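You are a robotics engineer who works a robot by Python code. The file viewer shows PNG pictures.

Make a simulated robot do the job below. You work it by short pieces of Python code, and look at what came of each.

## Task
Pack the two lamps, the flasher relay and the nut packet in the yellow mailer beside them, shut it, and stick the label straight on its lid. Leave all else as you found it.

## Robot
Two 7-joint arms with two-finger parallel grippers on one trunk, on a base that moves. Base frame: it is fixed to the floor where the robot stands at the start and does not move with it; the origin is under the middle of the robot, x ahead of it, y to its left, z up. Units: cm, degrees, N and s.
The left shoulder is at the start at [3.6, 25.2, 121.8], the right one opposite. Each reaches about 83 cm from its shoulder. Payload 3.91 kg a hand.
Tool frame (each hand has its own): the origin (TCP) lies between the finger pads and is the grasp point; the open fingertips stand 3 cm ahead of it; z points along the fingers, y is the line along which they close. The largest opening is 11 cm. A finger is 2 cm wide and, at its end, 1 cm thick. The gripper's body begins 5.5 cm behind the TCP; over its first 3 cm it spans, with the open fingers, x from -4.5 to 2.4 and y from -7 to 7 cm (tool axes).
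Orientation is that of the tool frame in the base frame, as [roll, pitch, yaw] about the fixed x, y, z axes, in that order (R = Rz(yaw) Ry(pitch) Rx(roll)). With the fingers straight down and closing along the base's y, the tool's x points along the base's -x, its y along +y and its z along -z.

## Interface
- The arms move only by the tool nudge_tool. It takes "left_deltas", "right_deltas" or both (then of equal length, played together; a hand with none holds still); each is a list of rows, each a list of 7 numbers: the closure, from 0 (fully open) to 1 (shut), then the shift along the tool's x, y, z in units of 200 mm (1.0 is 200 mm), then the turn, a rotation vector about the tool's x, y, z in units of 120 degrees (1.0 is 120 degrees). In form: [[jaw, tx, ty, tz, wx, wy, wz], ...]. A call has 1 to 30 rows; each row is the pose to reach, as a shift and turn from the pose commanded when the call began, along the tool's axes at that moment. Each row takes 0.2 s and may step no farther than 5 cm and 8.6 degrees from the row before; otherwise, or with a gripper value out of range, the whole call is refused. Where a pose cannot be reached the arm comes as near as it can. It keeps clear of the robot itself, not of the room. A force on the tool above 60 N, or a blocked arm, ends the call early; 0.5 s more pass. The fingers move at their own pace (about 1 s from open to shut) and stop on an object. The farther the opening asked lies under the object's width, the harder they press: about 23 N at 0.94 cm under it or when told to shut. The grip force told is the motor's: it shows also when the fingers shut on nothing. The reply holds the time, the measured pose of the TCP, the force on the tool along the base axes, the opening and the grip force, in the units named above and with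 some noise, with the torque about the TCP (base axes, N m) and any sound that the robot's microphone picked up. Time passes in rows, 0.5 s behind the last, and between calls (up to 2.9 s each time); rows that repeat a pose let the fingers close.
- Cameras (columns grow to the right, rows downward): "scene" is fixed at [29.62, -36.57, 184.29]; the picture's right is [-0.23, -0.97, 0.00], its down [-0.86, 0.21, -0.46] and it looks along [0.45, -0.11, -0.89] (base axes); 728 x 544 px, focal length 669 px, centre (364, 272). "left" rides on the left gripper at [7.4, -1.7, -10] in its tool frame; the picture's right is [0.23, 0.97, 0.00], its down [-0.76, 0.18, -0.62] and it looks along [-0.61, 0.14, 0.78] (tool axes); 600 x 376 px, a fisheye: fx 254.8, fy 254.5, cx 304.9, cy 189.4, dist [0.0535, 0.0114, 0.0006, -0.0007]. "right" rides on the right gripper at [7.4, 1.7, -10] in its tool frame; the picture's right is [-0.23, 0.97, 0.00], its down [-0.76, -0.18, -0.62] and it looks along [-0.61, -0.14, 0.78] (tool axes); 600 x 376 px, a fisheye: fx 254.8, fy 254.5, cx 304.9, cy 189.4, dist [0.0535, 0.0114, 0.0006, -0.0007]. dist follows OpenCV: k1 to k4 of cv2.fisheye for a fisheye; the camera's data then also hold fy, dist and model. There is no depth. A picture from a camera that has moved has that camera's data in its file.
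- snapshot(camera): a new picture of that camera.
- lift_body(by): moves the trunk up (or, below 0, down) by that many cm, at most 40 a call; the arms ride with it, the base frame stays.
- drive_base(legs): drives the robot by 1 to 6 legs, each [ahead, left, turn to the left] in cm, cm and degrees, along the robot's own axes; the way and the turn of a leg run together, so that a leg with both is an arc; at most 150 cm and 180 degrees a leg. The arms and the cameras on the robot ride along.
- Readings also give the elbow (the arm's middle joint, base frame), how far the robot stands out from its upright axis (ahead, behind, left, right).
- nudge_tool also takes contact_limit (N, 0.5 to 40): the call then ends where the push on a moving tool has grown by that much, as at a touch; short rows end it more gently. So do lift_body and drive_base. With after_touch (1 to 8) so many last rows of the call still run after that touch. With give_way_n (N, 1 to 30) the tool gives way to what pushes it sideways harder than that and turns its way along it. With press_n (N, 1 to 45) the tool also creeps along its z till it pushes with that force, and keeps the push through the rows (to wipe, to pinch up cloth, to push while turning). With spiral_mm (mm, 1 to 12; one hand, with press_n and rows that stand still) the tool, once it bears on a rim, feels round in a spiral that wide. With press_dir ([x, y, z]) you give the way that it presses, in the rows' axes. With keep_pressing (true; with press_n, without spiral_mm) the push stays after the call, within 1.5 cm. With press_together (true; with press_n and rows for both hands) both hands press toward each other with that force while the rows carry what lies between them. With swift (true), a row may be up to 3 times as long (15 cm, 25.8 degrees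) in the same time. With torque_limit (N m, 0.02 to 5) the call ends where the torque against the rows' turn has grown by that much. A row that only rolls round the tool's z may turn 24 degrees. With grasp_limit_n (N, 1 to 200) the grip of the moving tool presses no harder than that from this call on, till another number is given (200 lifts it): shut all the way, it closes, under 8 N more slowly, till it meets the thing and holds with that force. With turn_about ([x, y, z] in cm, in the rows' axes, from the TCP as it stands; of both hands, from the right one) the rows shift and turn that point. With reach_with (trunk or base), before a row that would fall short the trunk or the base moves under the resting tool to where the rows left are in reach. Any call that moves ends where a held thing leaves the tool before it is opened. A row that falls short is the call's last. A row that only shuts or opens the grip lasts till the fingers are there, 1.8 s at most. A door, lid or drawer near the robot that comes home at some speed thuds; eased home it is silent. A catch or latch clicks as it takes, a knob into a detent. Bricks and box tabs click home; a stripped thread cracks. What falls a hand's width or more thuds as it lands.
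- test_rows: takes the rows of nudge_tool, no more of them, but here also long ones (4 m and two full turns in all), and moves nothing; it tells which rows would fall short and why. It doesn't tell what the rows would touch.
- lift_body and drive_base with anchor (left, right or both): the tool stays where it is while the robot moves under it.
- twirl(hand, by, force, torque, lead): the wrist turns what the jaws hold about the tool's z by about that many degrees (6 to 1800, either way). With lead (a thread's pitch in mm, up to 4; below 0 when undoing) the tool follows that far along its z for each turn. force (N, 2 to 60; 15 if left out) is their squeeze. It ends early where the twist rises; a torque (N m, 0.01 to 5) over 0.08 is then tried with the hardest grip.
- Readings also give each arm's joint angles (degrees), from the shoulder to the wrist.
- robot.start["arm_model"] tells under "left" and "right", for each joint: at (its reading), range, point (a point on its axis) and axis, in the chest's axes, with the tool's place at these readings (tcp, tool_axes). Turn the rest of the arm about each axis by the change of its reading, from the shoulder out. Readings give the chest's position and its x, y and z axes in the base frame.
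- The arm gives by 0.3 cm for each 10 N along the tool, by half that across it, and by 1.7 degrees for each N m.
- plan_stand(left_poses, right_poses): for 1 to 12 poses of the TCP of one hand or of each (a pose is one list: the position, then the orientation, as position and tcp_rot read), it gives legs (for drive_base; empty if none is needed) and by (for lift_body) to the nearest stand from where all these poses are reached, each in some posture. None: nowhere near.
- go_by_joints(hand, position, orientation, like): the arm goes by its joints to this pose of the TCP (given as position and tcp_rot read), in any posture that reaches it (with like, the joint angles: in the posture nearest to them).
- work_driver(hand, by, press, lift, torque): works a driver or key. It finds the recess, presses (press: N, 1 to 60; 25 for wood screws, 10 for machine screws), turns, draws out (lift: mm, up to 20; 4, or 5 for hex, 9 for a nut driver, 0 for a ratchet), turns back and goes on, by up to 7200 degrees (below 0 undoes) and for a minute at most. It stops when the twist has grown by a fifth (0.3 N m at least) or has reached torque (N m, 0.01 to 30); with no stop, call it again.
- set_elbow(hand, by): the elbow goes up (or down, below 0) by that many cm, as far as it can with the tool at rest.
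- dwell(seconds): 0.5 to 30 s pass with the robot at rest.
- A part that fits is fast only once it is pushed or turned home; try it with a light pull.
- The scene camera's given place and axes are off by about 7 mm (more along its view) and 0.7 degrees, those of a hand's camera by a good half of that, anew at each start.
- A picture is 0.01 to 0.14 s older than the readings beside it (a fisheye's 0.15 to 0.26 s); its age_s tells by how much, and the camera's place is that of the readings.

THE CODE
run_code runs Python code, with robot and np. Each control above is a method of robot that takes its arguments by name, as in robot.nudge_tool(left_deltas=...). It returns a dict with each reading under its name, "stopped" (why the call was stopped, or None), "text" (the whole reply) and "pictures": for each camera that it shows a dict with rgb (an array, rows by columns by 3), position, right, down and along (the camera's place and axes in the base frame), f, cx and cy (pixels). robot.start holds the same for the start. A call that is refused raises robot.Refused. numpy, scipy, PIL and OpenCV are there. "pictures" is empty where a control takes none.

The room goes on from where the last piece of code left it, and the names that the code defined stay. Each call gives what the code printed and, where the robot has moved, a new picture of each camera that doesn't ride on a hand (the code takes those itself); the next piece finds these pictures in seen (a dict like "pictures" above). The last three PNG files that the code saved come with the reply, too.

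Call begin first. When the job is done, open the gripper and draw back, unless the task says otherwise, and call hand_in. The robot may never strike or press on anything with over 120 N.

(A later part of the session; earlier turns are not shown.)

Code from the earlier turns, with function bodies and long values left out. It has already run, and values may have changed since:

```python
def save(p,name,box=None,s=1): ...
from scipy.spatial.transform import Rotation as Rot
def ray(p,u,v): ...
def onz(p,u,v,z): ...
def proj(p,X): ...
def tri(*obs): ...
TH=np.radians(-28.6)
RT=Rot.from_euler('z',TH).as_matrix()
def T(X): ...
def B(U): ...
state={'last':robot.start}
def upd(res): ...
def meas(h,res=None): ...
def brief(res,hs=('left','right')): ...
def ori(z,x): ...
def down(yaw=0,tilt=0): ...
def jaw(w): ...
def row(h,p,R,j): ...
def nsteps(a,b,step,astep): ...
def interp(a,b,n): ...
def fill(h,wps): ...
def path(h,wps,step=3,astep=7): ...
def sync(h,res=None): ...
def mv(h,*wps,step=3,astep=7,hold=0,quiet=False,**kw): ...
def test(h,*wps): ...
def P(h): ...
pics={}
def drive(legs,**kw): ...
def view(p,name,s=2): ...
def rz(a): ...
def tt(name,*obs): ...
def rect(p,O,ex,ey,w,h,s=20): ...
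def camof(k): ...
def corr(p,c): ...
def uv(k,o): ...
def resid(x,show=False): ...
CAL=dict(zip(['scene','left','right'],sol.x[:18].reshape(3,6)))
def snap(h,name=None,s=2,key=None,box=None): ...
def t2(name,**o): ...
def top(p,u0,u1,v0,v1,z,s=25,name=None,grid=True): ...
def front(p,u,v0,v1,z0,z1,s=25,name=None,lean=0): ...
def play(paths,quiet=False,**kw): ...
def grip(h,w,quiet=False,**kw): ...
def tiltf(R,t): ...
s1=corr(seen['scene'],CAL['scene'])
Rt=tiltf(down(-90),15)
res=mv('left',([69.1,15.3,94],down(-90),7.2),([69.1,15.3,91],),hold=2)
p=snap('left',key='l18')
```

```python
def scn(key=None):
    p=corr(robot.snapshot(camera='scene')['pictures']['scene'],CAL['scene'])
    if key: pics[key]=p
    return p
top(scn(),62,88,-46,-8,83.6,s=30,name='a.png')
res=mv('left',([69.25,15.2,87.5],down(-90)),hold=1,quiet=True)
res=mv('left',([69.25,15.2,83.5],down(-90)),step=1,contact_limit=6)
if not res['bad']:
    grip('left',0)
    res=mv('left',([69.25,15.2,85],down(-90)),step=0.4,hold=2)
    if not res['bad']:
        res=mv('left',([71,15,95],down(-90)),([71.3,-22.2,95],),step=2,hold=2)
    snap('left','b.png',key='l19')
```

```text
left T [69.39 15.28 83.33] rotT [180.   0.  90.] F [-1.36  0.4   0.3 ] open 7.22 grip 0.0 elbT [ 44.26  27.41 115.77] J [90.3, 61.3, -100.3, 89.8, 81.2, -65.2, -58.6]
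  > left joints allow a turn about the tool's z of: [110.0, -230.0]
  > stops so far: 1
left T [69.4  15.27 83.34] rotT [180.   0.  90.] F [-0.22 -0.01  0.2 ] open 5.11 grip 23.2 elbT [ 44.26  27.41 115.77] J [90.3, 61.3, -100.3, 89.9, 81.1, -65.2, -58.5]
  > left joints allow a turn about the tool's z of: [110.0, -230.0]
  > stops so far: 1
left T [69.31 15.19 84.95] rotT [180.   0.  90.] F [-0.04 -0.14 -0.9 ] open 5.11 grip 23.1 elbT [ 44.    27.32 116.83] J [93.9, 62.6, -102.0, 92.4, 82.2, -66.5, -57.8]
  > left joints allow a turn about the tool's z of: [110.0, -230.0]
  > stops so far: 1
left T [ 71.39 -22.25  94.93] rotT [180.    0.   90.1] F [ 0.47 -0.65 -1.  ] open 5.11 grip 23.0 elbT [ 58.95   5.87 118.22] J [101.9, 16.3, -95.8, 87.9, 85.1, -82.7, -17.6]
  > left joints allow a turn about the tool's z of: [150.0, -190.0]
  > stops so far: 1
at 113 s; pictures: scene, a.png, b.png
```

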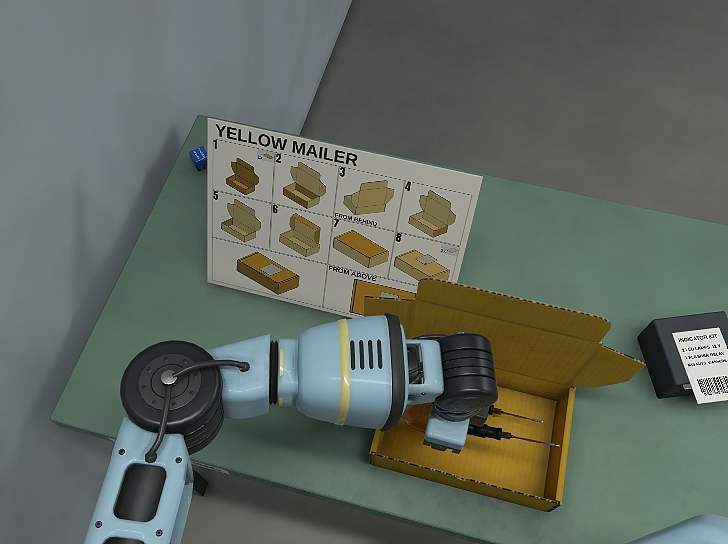

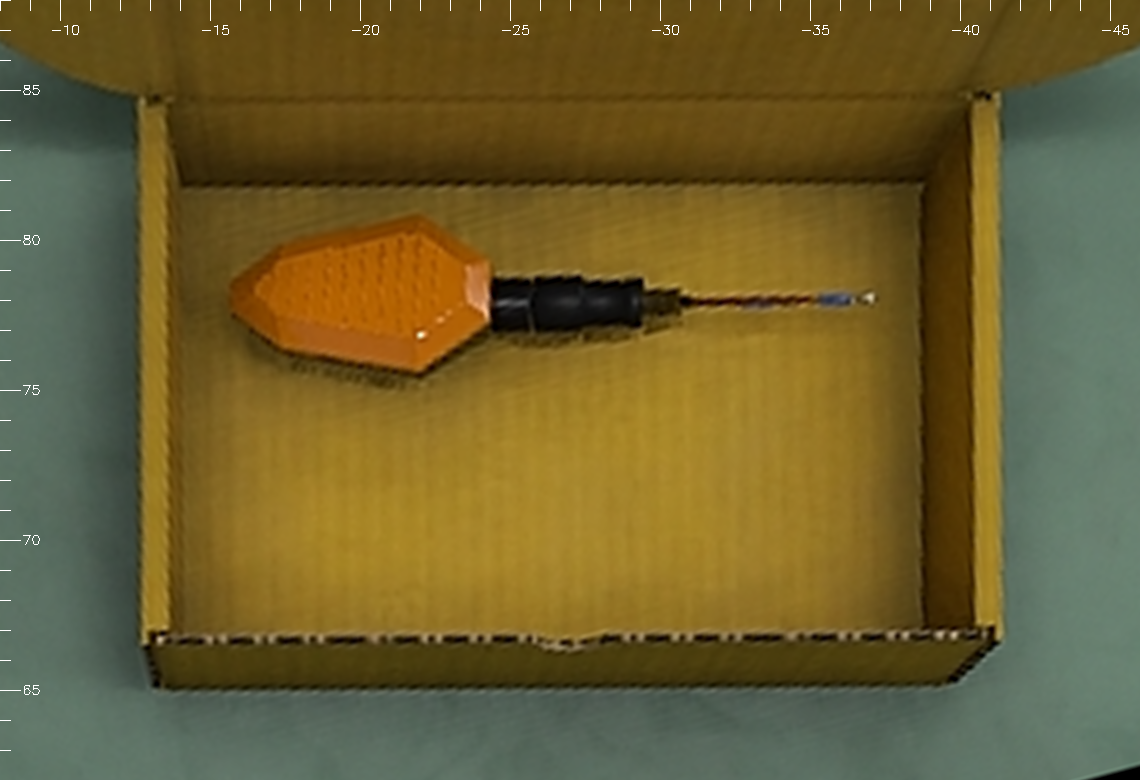

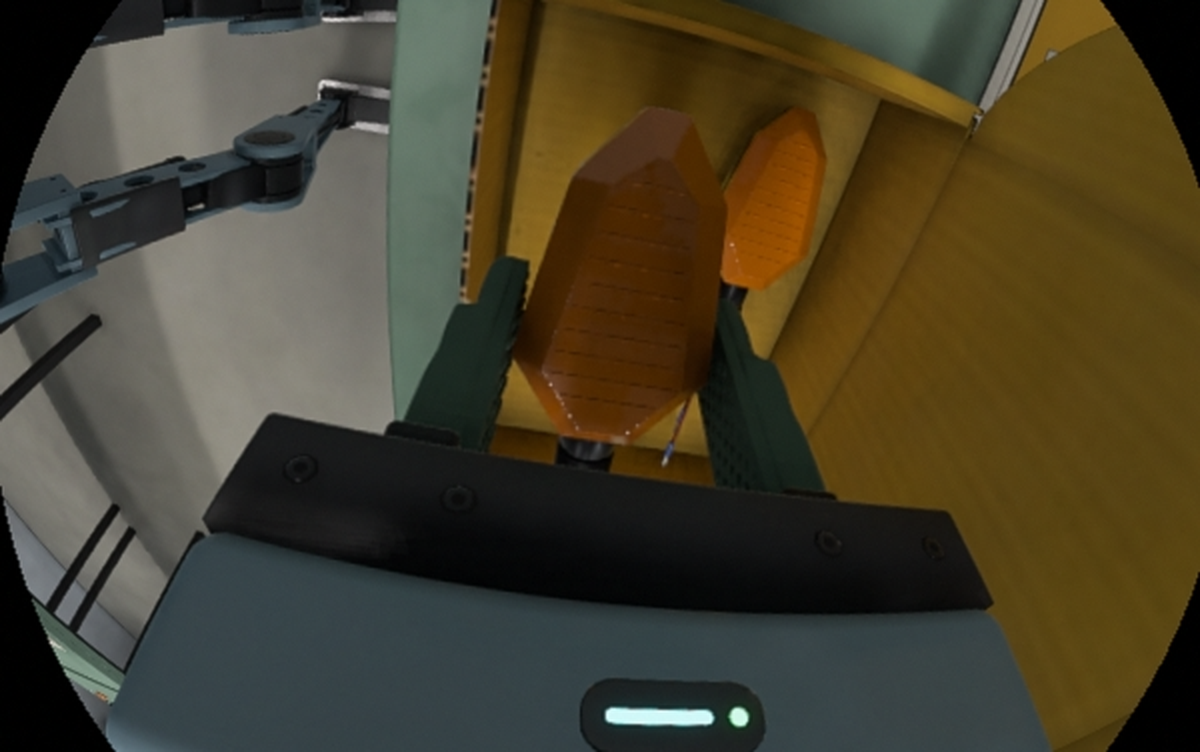

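```python
res=mv('left',([71.0,-22.0,88],down(-90)),step=1.5,contact_limit=5,quiet=True)
if not res['bad']: res=mv('left',([71.0,-22.0,84.25],down(-90)),step=0.6,contact_limit=3)
if not res['bad']:
    res=mv('left',([72.7,-22.0,84.2],down(-90)),step=0.4,contact_limit=4)
    snap('left','a.png')
    grip('left',6.0)
    res=mv('left',([72.7,-22.0,89],down(-90)),step=1,quiet=True)
    res=mv('left',([70,-20,99],down(-90)),hold=2,quiet=True)
    snap('left','b.png',key='l20')
    res=mv('left',([58,-3,112],down(-45)),hold=2)
    top(scn(),62,88,-46,-8,83.6,s=30,name='c.png')
```

```text
left T [ 70.97 -21.97  84.29] rotT [180.   0.  90.] F [-0.01  0.22  0.2 ] open 5.11 grip 22.7 elbT [ 58.31   4.56 112.44] J [92.3, 14.0, -100.9, 81.0, 77.4, -73.8, -19.7]
  > left joints allow a turn about the tool's z of: [150.0, -230.0]
  > stops so far: 1
left T [ 72.71 -22.07  84.11] rotT [180.   0.  90.] F [ 0.95 -0.28  0.  ] open 5.11 grip 23.0 elbT [ 58.45   3.88 112.37] J [92.0, 12.4, -100.1, 76.0, 78.4, -73.8, -23.3]
  > left joints allow a turn about the tool's z of: [150.0, -200.0]
  > stops so far: 1
left T [ 72.69 -22.08  84.11] rotT [180.   0.  90.] F [-0.45  0.21  0.6 ] open 6.01 grip 0.1 elbT [ 58.45   3.88 112.37] J [92.0, 12.4, -100.1, 76.0, 78.4, -73.8, -23.3]
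  > left joints allow a turn about the tool's z of: [150.0, -200.0]
  > stops so far: 1
left T [ 58.11  -2.83 112.07] rotT [180.    0.2 135. ] F [-1.21  0.14  0.2 ] open 6.01 grip 0.2 elbT [ 46.74  25.4  126.48] J [120.9, 56.8, -85.5, 129.2, 105.7, -97.3, 28.9]
  > left joints allow a turn about the tool's z of: [200.0, -140.0]
  > stops so far: 1
at 126 s; pictures: scene, a.png, b.png, c.png
```

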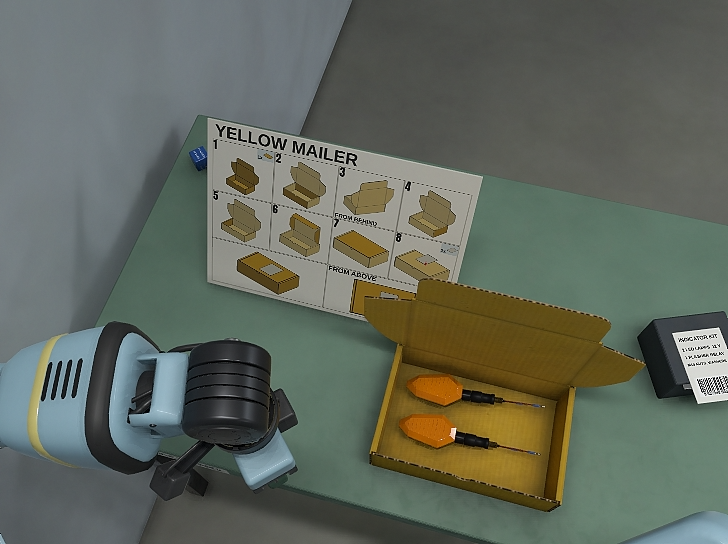

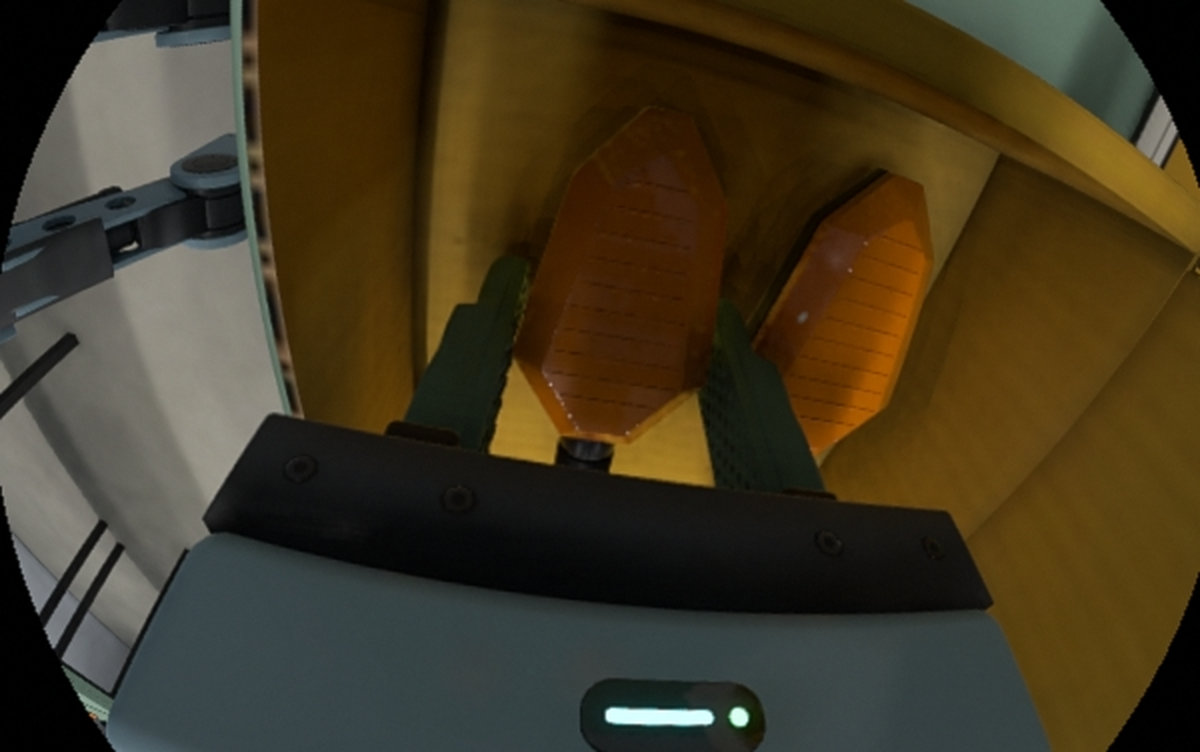

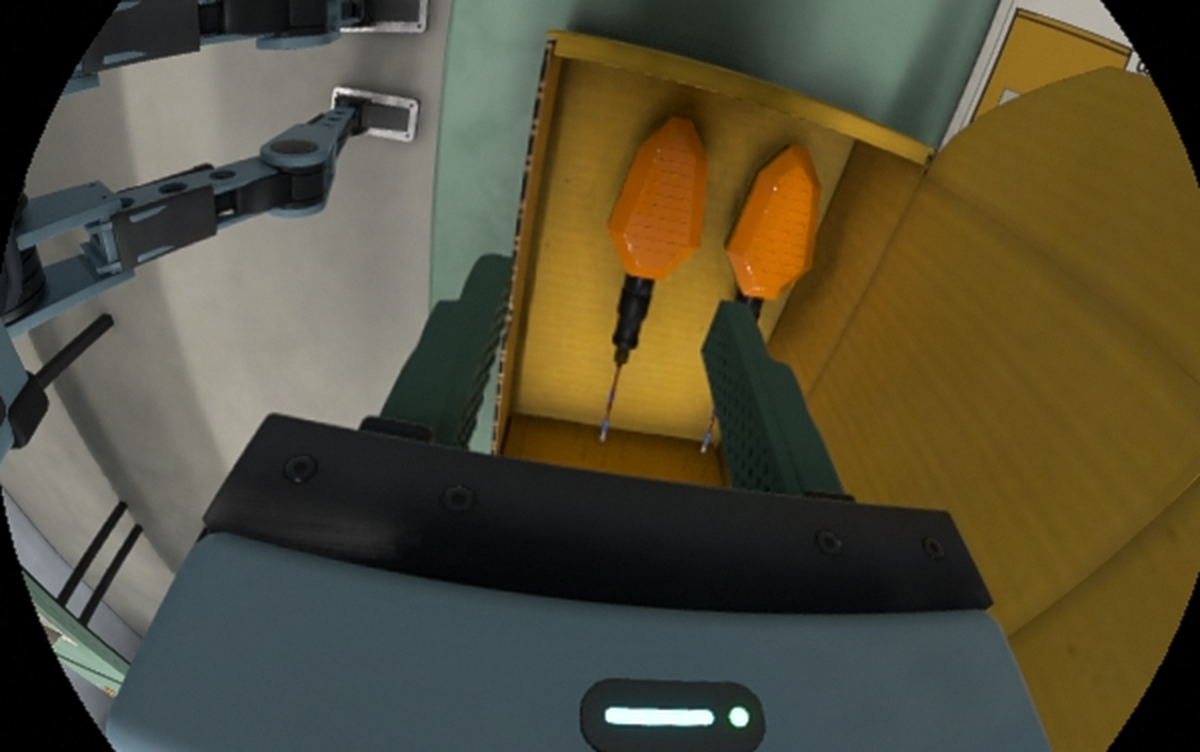

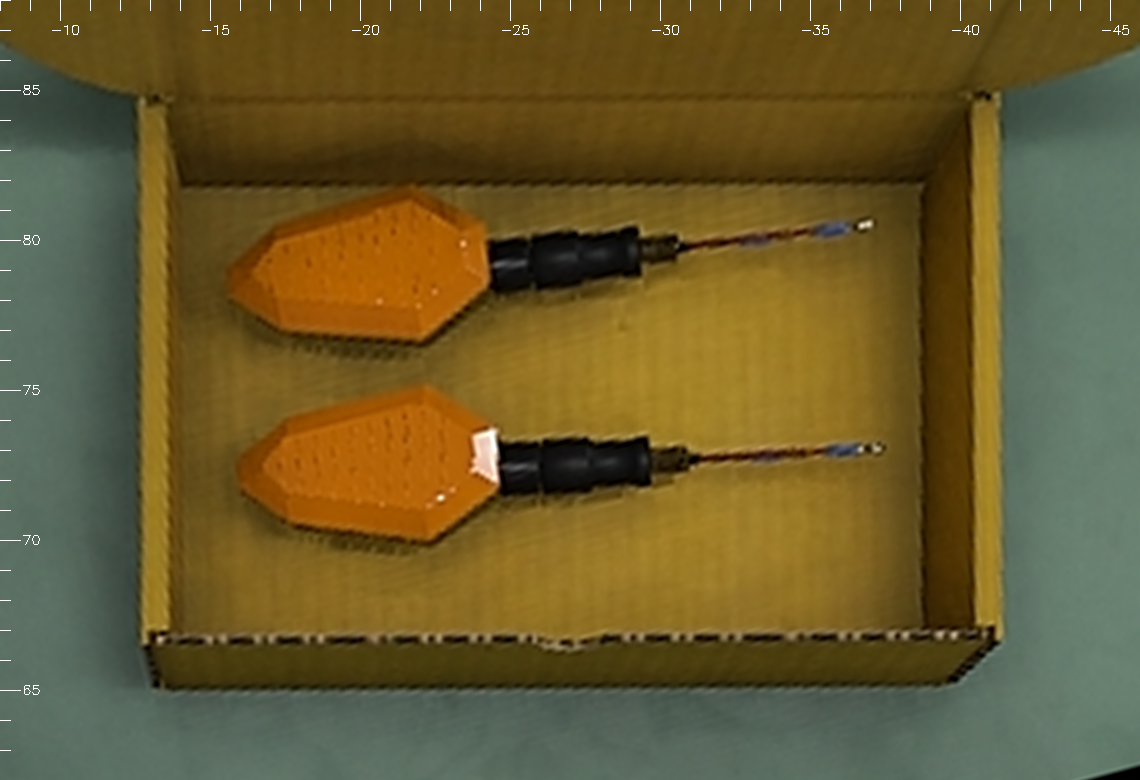

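```python
res=drive([[-20,0,0]])
Rv=ori([0.2,-1,-0.9],[0.2,-1,1.1])
Rv=down(-80,50)
test('right',([35,-75,125],down(-40,25)),([25,-85,130],down(-80,45)))
res=mv('right',([35,-75,125],down(-40,25),11),([25,-85,130],down(-80,45)),hold=2)
p=snap('right',key='r5'); view(p,'a.png')
```

```text
left T [ 38.39  -2.85 112.15] rotT [-179.9    0.1  135. ] F [0.48 0.38 0.4 ] open 6.01 grip 0.1 elbT [ 27.31  25.71 126.39] J [120.9, 56.7, -85.5, 129.1, 105.6, -97.3, 28.8]
right T [ 38.05 -60.05 115.06] rotT [ 179.9   -0.1 -160. ] F [0.75 0.3  0.1 ] open 11.04 grip 0.0 elbT [ 16.94 -81.88 128.68] J [-32.9, 107.3, 70.0, 124.8, 109.7, -98.4, 31.3]
  > stops so far: 1
baseT [  3.1  -25.88   0.  ] -0.29999999999999716 [41.0, 28.0, 57.9, 63.3]
every row is in reach
right T [ 24.93 -84.86 130.05] rotT [179.8  45.1 100. ] F [-0.27  0.08  0.3 ] open 11.04 grip 0.1 elbT [ -7.46 -76.42 137.51] J [66.0, 131.4, -23.2, 126.5, 85.1, -97.8, 87.0]
  > right joints allow a turn about the tool's z of: [80.0, -260.0]
  > stops so far: 1
at 133 s; pictures: scene, a.png
```

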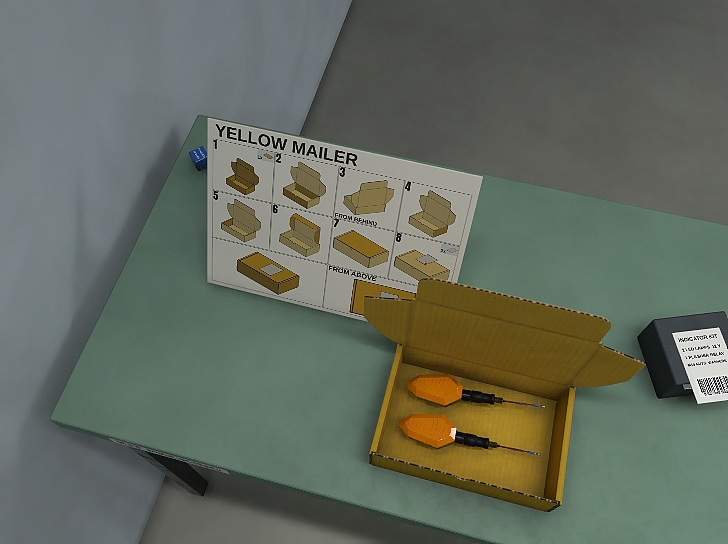

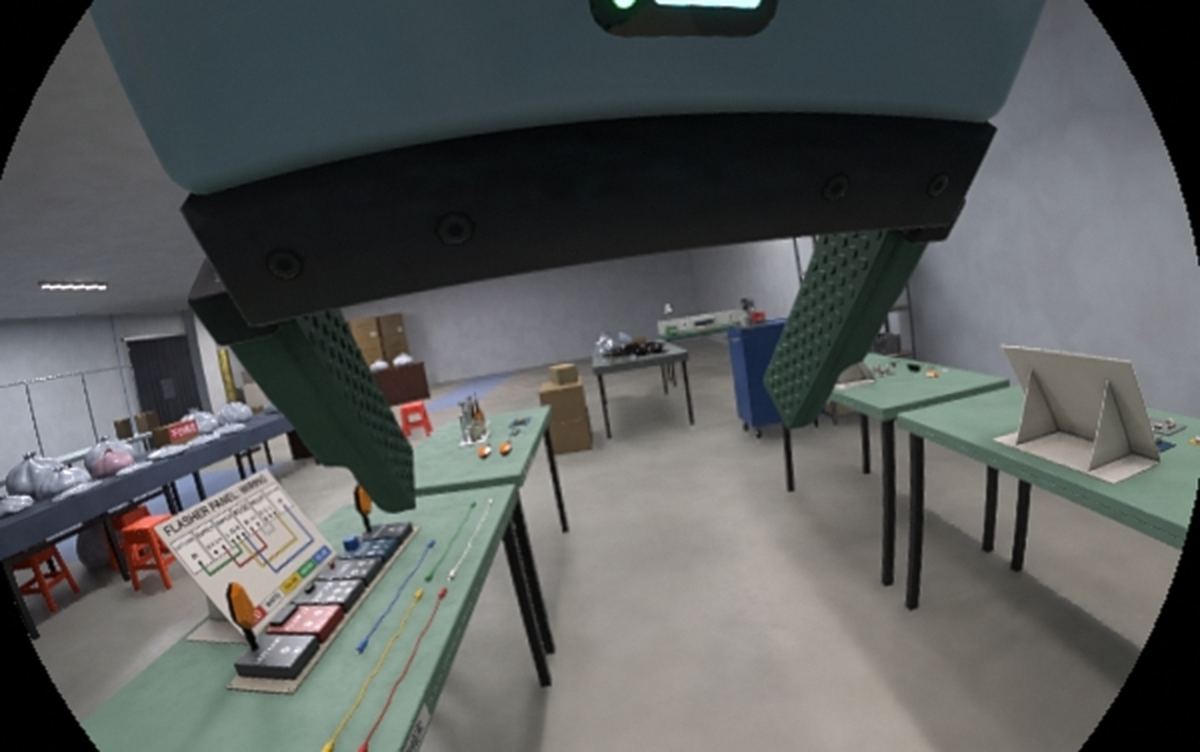

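```python
p=pics['r5']
def vz(p,x,y,z): return T(onz(p,600-x/2,376-y/2,z))
for n,(x,y,z) in dict(t3FR=(551,405,80),t3leg=(566,531,0),t3legL=(551,653,0),t2leg=(545,686,0),t3FL=(523,484,80),boxesR=(592,449,0),boxesL=(555,454,0),greyleg1=(609,437,0),greyleg2=(692,425,0),blue=(745,432,0),blue2=(758,437,0),backleg=(790,490,0),backleg2=(888,584,0),backleg3=(912,608,0),backcorner=(896,416,80),backedge=(1180,515,80),stool=(428,436,0),stool2=(405,440,0),stoolB=(170,587,0),stoolC=(135,590,0),stoolD=(55,612,0),bleg=(35,637,0)).items():
    print(n,vz(p,x,y,z))
top(p,-150,400,-700,50,0,s=1.5,name='a.png',grid=False);
```

```text
t3FR [  63.21 -381.74   80.  ]
t3leg [  67.46 -371.51    0.  ]
t3legL [  66.19 -247.75    0.  ]
t2leg [  66.75 -227.17    0.  ]
t3FL [  58.89 -233.06   80.  ]
boxesR [  53.18 -559.82    0.  ]
boxesL [  90.64 -562.57    0.  ]
greyleg1 [  35.43 -597.02    0.  ]
greyleg2 [ -52.44 -588.95    0.  ]
blue [ -92.44 -527.59    0.  ]
blue2 [ -97.87 -504.08    0.  ]
backleg [ -79.25 -374.21    0.  ]
backleg2 [ -79.76 -249.85    0.  ]
backleg3 [ -79.64 -229.57    0.  ]
backcorner [ -73.88 -233.67   80.  ]
backedge [ -79.09 -129.21   80.  ]
stool [ 293.92 -759.13    0.  ]
stool2 [ 328.56 -754.52    0.  ]
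stoolB [ 354.8  -323.73    0.  ]
stoolC [ 388.93 -317.19    0.  ]
stoolD [ 442.  -275.8    0. ]
bleg [ 417.85 -242.19    0.  ]
at 133 s; pictures: a.png
```

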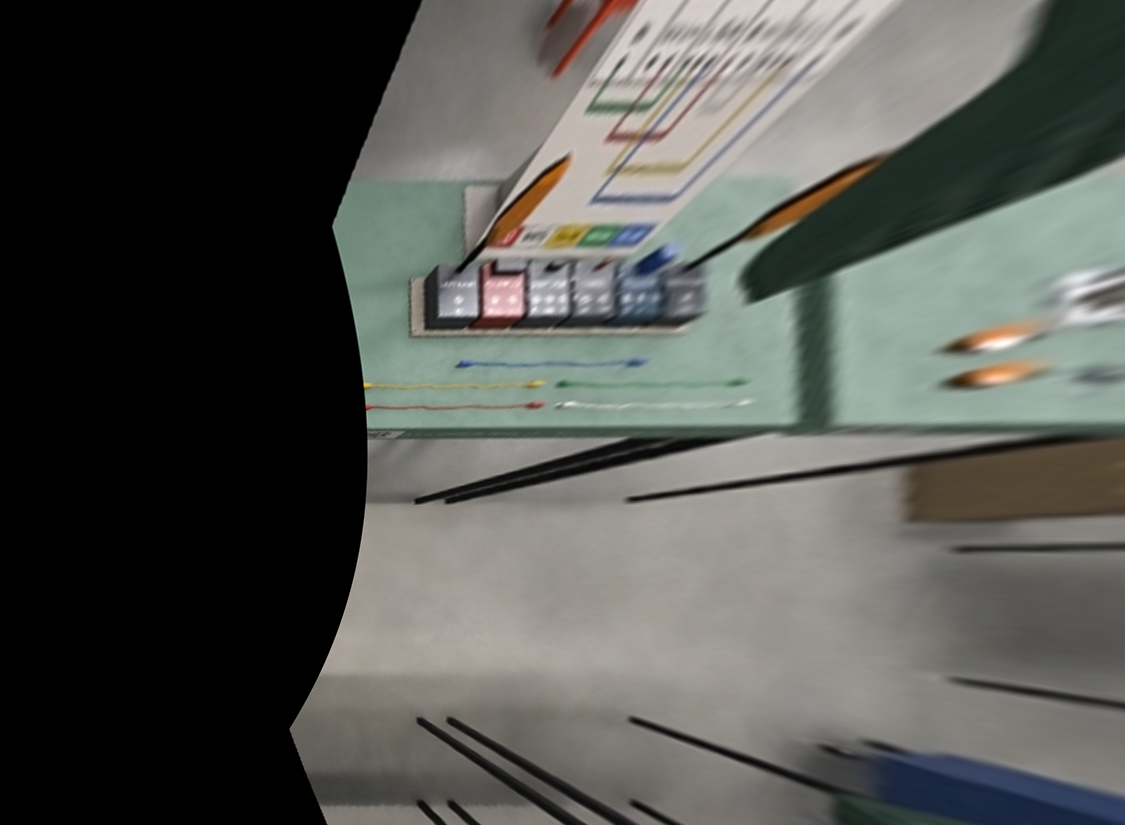

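```python
def basepose():
    x,y,hd=state['last']['robot x, y, heading']; return T([x,y,0])[:2],hd-np.degrees(TH)
def rel(a,l,z):
    b,h=basepose(); c,s=np.cos(np.radians(h)),np.sin(np.radians(h))
    return np.array([b[0]+a*c-l*s,b[1]+a*s+l*c,z])
def leg_to(u,v,hd=None):
    b,h=basepose(); c,s=np.cos(np.radians(h)),np.sin(np.radians(h)); d=np.array([u,v])-b
    return [float(d[0]*c+d[1]*s),float(-d[0]*s+d[1]*c),0.0 if hd is None else float((hd-h+180)%360-180)]
def turn_to(hd):
    b,h=basepose(); return [0,0,float((hd-h+180)%360-180)]
def drive(legs,quiet=True,**kw):
    res=upd(robot.drive_base(legs=legs,**kw)); sync('left');sync('right')
    if not quiet or res['stopped']: brief(res)
    else:
        for ln in res['text'].split('\n'):
            if not ln.startswith(('t:','left_','right_','trunk travel','robot x','stands out','chest ','stops so far')): print('  >',ln)
    print('baseT',*basepose(), res['stands out']); return res
res=play({'left':path('left',[(rel(46,12,113),down(0,35),11)]),'right':path('right',[(rel(38,-40,120),down(-30,35)),(rel(46,-14,113),down(0,35))])})
res=drive([leg_to(-7,-30)])
res=drive([turn_to(-90)])
if not res['stopped']:
    res=drive([[140,0,0]])
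p=snap('right',key='r6'); view(p,'a.png')
```

```text
left T [ 49.2  -14.04 113.01] rotT [179.9  34.9 179.7] F [ 0.34  0.41 -0.3 ] open 10.99 grip 0.2 elbT [ 34.96  16.44 127.67] J [121.3, 36.3, -89.7, 125.3, 68.5, -89.9, 89.0]
right T [ 48.99 -40.36 112.71] rotT [-179.8   35.   179.7] F [-0.22 -0.23  0.  ] open 11.04 grip 0.1 elbT [ 30.4  -68.6  136.72] J [-35.2, 143.2, 64.0, 127.6, 75.2, -69.7, 93.1]
  > left joints allow a turn about the tool's z of: [270.0, -90.0]
  > right joints allow a turn about the tool's z of: [80.0, -260.0]
  > stops so far: 1
baseT [ -7.34 -30.18] -0.09999999999999787 [48.5, 28.0, 48.6, 50.5]
baseT [ -7.1  -29.97] -90.4 [48.6, 28.0, 48.6, 50.5]
baseT [ -10.38 -168.36] -91.69999999999999 [48.7, 28.0, 48.6, 50.4]
at 151 s; pictures: scene, a.png
```

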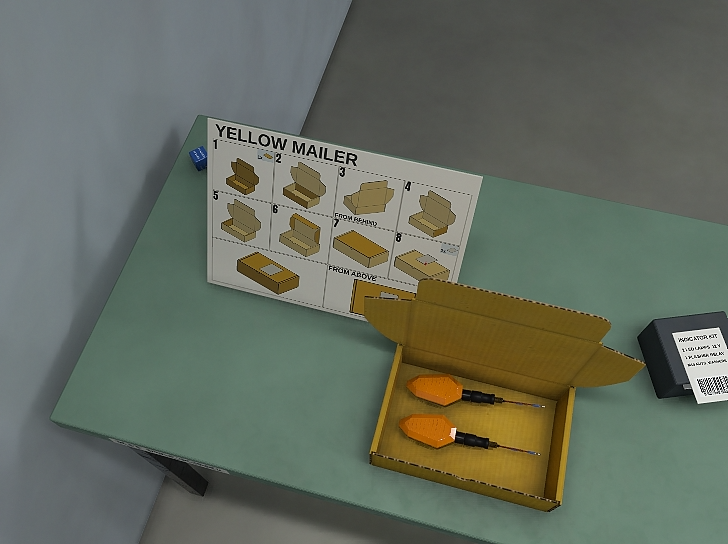

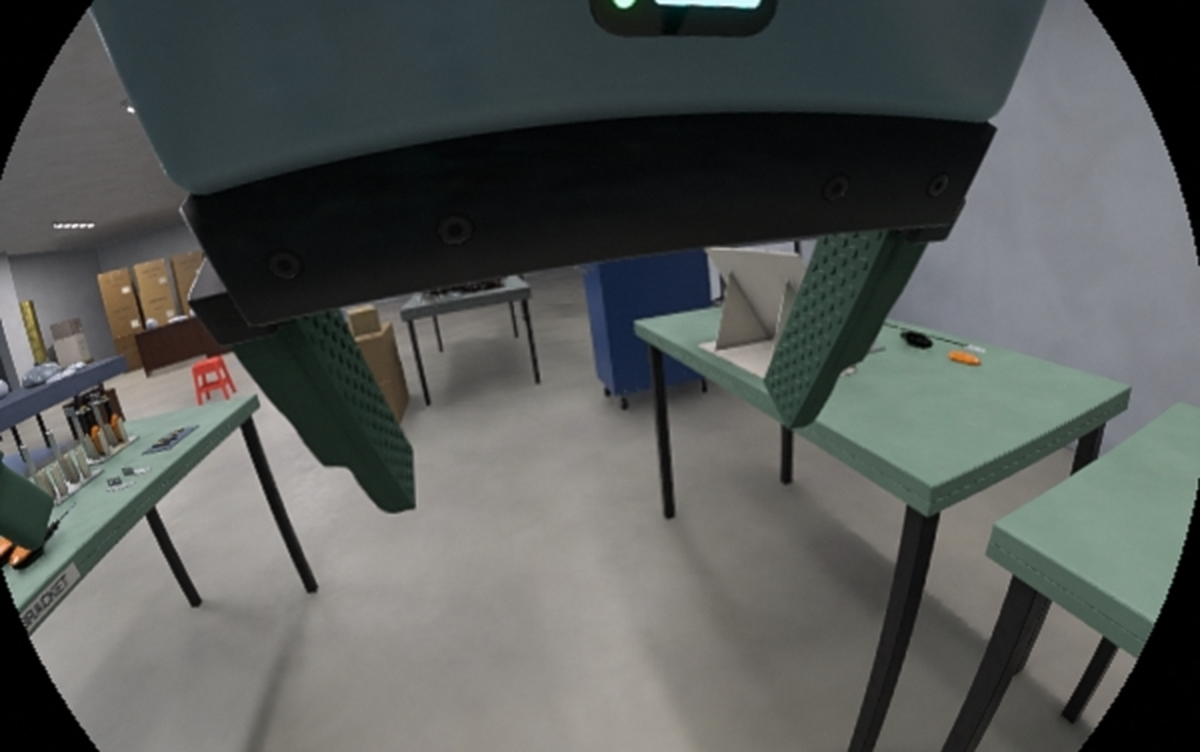

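```python
p=pics['r6']
for n,(x,y,z) in dict(t3FR=(256,394,80),t3leg=(312,591,0),t3legB=(196,605,0),boxes=(402,424,0),blue=(624,407,0),backleg=(669,517,0)).items(): print(n,vz(p,x,y,z))
res=drive([turn_to(-90)])
res=drive([leg_to(-7,-315)])
if not res['stopped']:
    res=drive([leg_to(-5,-455)])
if not res['stopped']:
    res=drive([turn_to(0)])
p=snap('right',key='r7'); view(p,'a.png')
p=snap('left',key='l21'); view(p,'b.png')
```

```text
t3FR [  64.01 -375.59   80.  ]
t3leg [  67.82 -368.53    0.  ]
t3legB [ 123.66 -368.55    0.  ]
boxes [  52.05 -552.4     0.  ]
blue [ -97.67 -499.71   -0.  ]
backleg [ -78.57 -369.41    0.  ]
baseT [ -10.25 -168.58] -90.0 [48.6, 28.0, 48.6, 50.5]
baseT [  -5.74 -315.56] -88.4 [48.6, 28.0, 48.6, 50.4]
baseT [  -3.74 -456.57] -87.5 [48.6, 28.0, 48.6, 50.4]
baseT [  -3.73 -456.82] 0.20000000000000284 [48.6, 28.0, 48.6, 50.4]
at 171 s; pictures: scene, a.png, b.png
```

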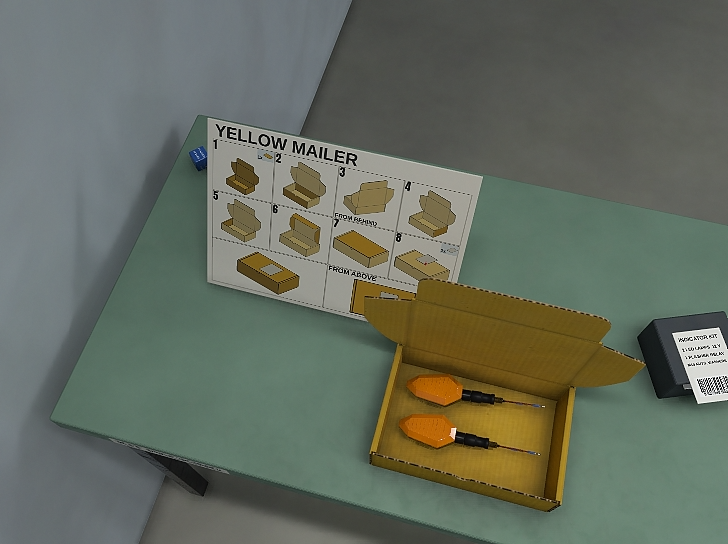

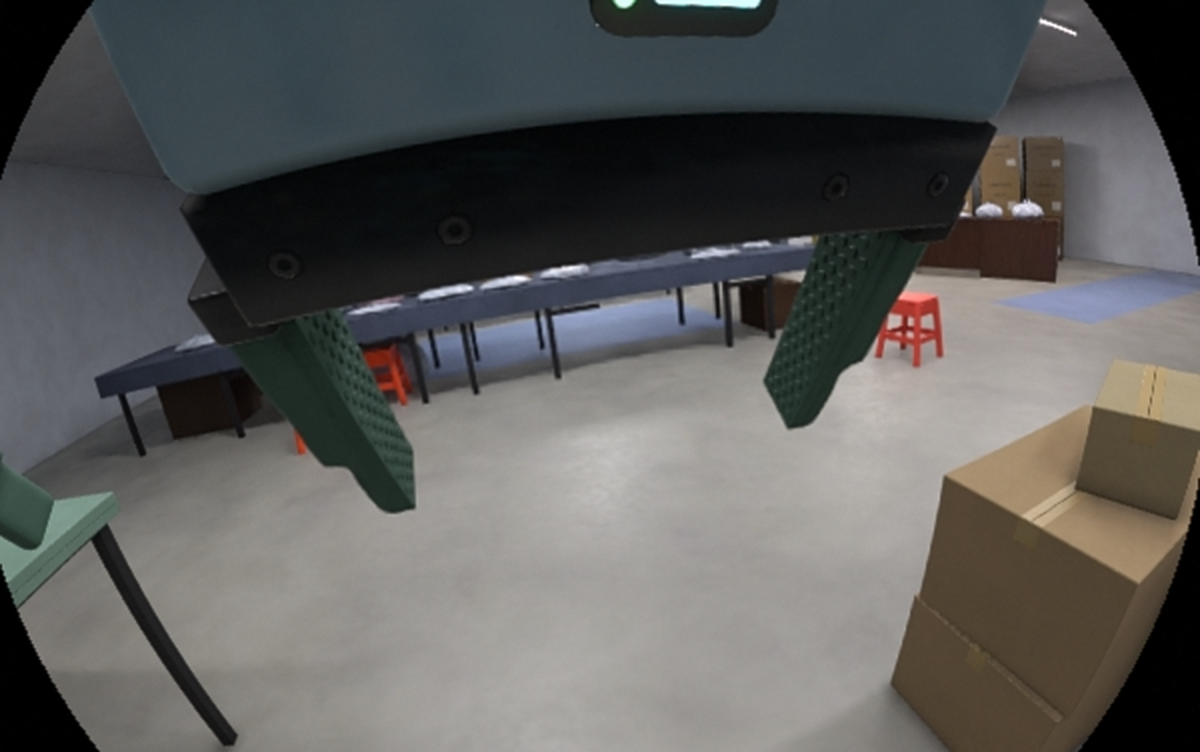

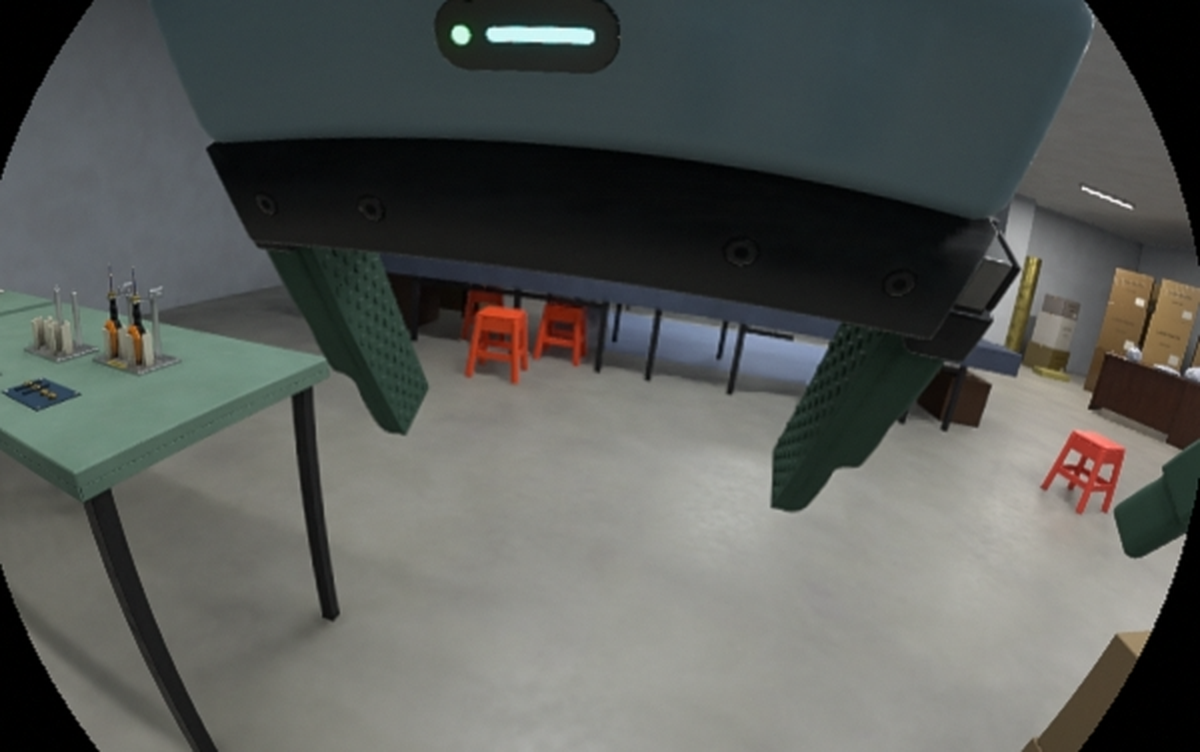

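```python
print(vz(pics['r7'],892,684,0),vz(pics['l21'],332,619,0),vz(pics['l21'],515,382,0),vz(pics['l21'],468,377,0))
res=drive([leg_to(110,-457)])
if not res['stopped']: res=drive([leg_to(210,-455),[0,0,90]])
if not res['stopped']: res=drive([turn_to(90)])
p=snap('right',key='r8'); view(p,'a.png')
```

```text
[  94.66 -545.59    0.  ] [ 120.32 -365.6     0.  ] [ 356.94 -346.02   -0.  ] [ 349.4  -313.17    0.  ]
baseT [ 111.63 -456.74] 0.20000000000000284 [48.5, 28.0, 48.6, 50.4]
baseT [ 212.29 -453.72] 93.1 [48.6, 28.0, 48.6, 50.4]
baseT [ 212.43 -454.05] 89.7 [48.6, 28.0, 48.5, 50.5]
at 186 s; pictures: scene, a.png
```

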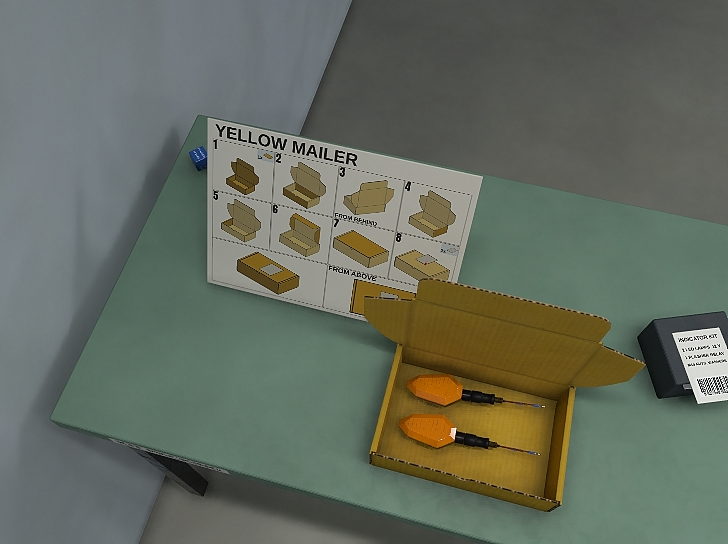

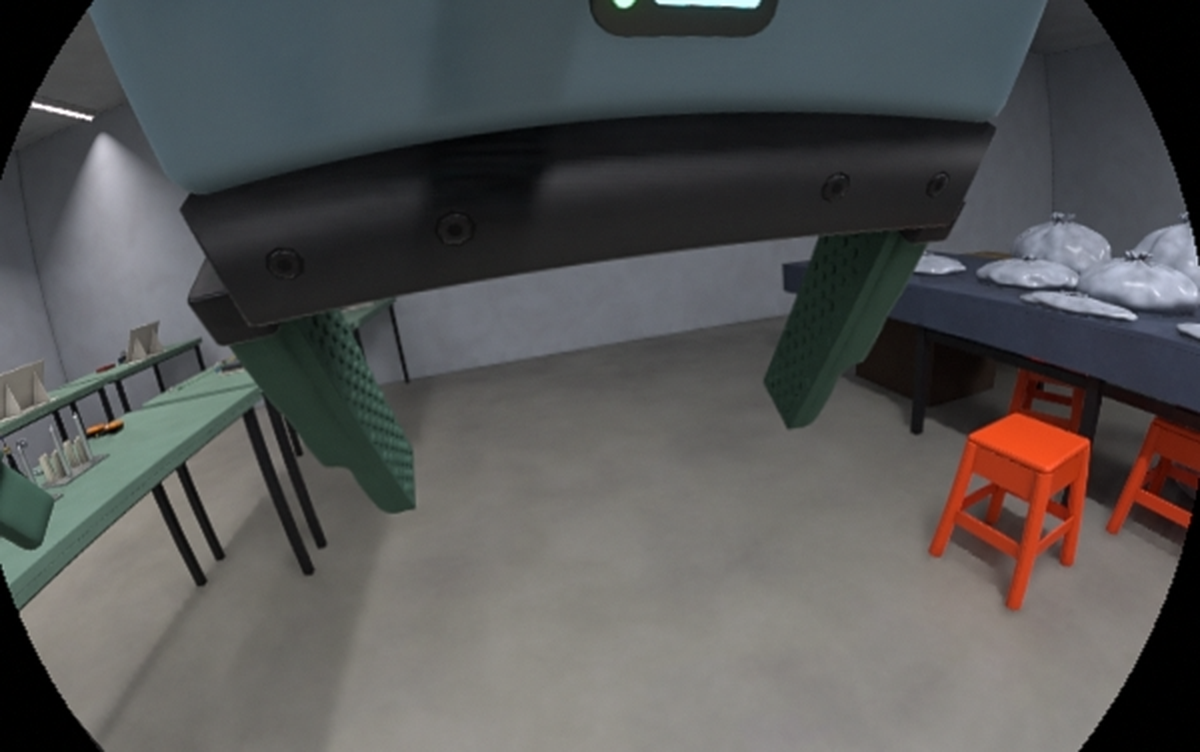

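```python
for v in (-310,-170):
    res=drive([leg_to(208,v)])
    if res['stopped']: break
    res=drive([turn_to(90)])
if not res['stopped']: res=drive([leg_to(200,-45)])
if not res['stopped']: res=drive([turn_to(90)])
if not res['stopped']: res=drive([leg_to(165,-40)],quiet=False)
p=snap('left',key='l22'); view(p,'a.png')
```

```text
baseT [ 207.18 -307.2 ] 90.2 [48.7, 28.0, 48.6, 50.5]
baseT [ 207.18 -307.15] 90.0 [48.6, 28.0, 48.6, 50.4]
baseT [ 211.25 -167.88] 87.80000000000001 [48.5, 28.0, 48.6, 50.4]
baseT [ 211.38 -167.58] 90.0 [48.6, 28.0, 48.7, 50.3]
baseT [199.28 -47.26] 90.30000000000001 [48.6, 28.0, 48.6, 50.4]
baseT [199.28 -47.25] 90.0 [48.6, 28.0, 48.6, 50.4]
left T [152.93   5.79 113.01] rotT [179.8  35.  -90. ] F [-0.25  0.66  0.1 ] open 10.99 grip 0.1 elbT [122.62  -8.58 127.8 ] J [121.3, 36.3, -89.7, 125.3, 68.5, -89.9, 88.9]
right T [179.3    5.76 112.68] rotT [-179.9   35.1  -89.9] F [-0.85  0.1   0.2 ] open 11.04 grip 0.0 elbT [208.09 -12.73 137.14] J [-35.3, 143.1, 63.9, 127.5, 75.2, -69.6, 93.0]
  > stops so far: 1
baseT [164.76 -40.35] 90.30000000000001 [48.6, 28.0, 48.6, 50.5]
at 213 s; pictures: scene, a.png
```

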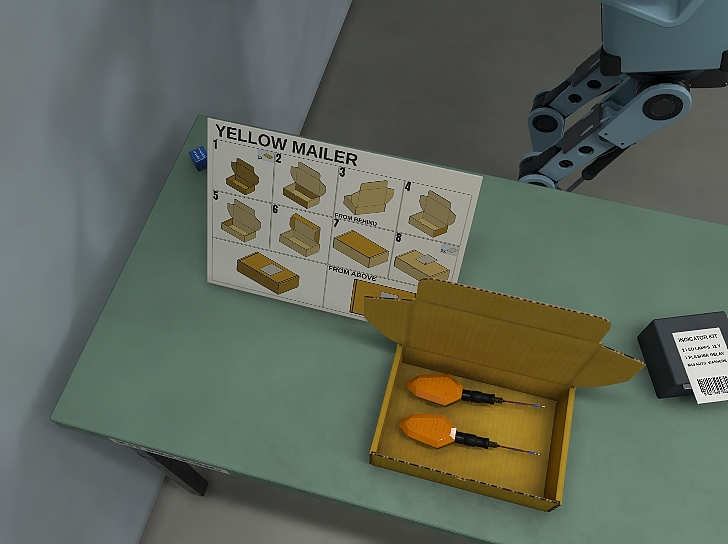

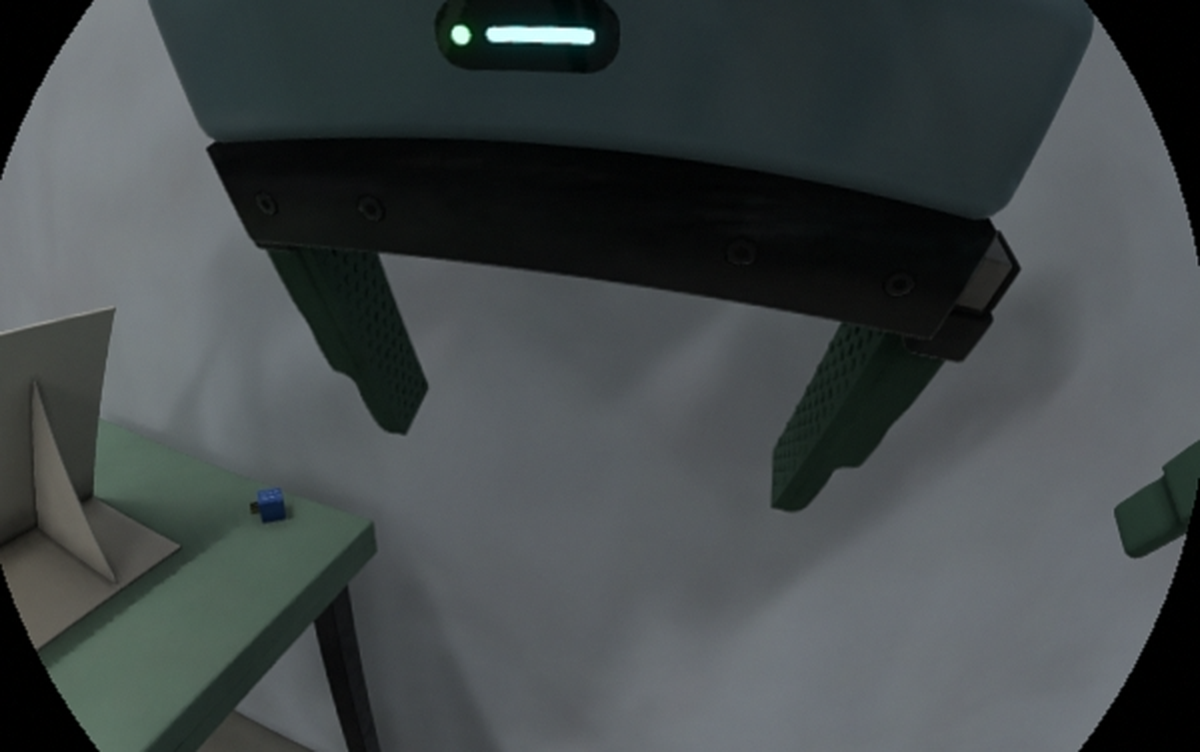

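```python
print(vz(pics['l22'],374,520,80), vz(pics['l22'],180,547,80.3))
res=drive([leg_to(155,-19)])
test('left',([125,24,108],down(90,15)),([115,28,100],down(90,0)),([113,33.3,83.4],down(90,0)))
res=mv('left',([127,24,110],down(90,15),7),([117,28,100],down(90,0)),hold=2)
p=snap('left',key='l23'); save(p,'a.png',s=2)
```

```text
[123.77  38.46  80.  ] [107.21  22.06  80.3 ]
baseT [155.39 -18.54] 89.9 [48.6, 28.0, 48.6, 50.5]
every row is in reach
left T [117.26  28.01 100.2 ] rotT [-180.     0.2  -90.1] F [ 0.77  0.88 -0.2 ] open 6.99 grip 0.0 elbT [101.14   1.32 121.22] J [109.6, 65.6, -94.7, 102.7, 89.8, -86.3, 36.9]
  > left joints allow a turn about the tool's z of: [210.0, -130.0]
  > stops so far: 1
at 218 s; pictures: scene, a.png
```

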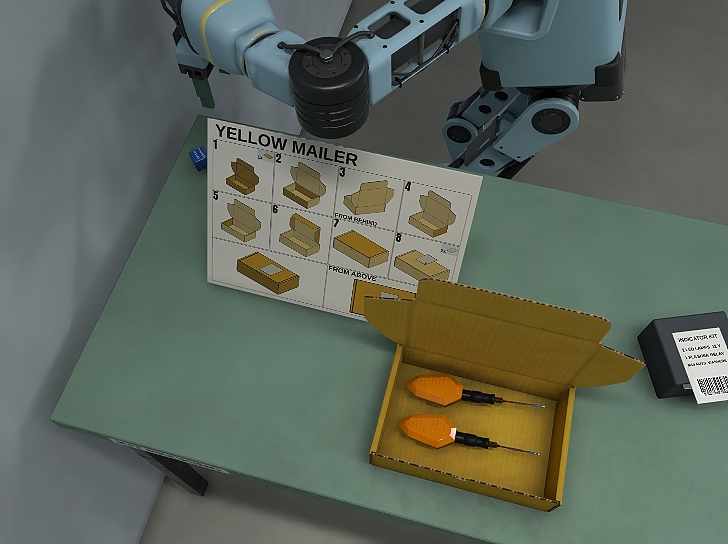

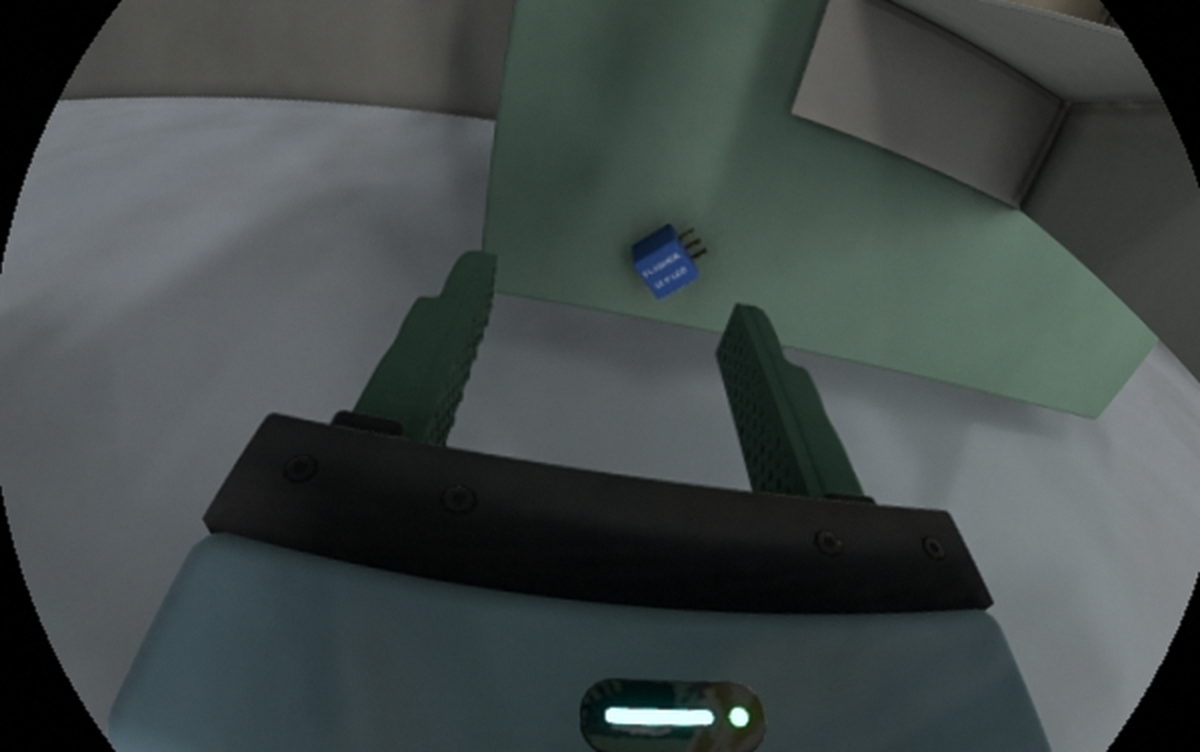

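```python
top(pics['l23'],104,126,22,42,83,s=40,name='a.png')
t2('relaytop',l23=(665,273),sc=(198,152))
print(T(onz(pics['l23'],794/2,113/2,80.3)))
res=drive([leg_to(163,-17)],anchor='left',quiet=False)
```

```text
relaytop [112.68  33.14  83.23] [0.01 0.01]
[107.43  22.25  80.3 ]
left T [117.21  27.98 100.1 ] rotT [-179.9    0.2  -90.2] F [-0.48 -0.38 -0.5 ] open 6.99 grip 0.1 elbT [106.77  -0.94 120.64] J [108.3, 73.8, -93.1, 99.2, 89.6, -86.9, 25.3]
right T [177.65  28.7  112.68] rotT [-179.8   35.1  -90.2] F [-0.41  0.34 -0.3 ] open 11.04 grip 0.2 elbT [205.93  10.03 136.8 ] J [-35.0, 143.0, 64.1, 127.5, 75.3, -69.8, 92.9]
  > stops so far: 1
baseT [163.15 -17.19] 89.7 [50.1, 28.0, 62.8, 50.4]
at 220 s; pictures: scene, a.png
```

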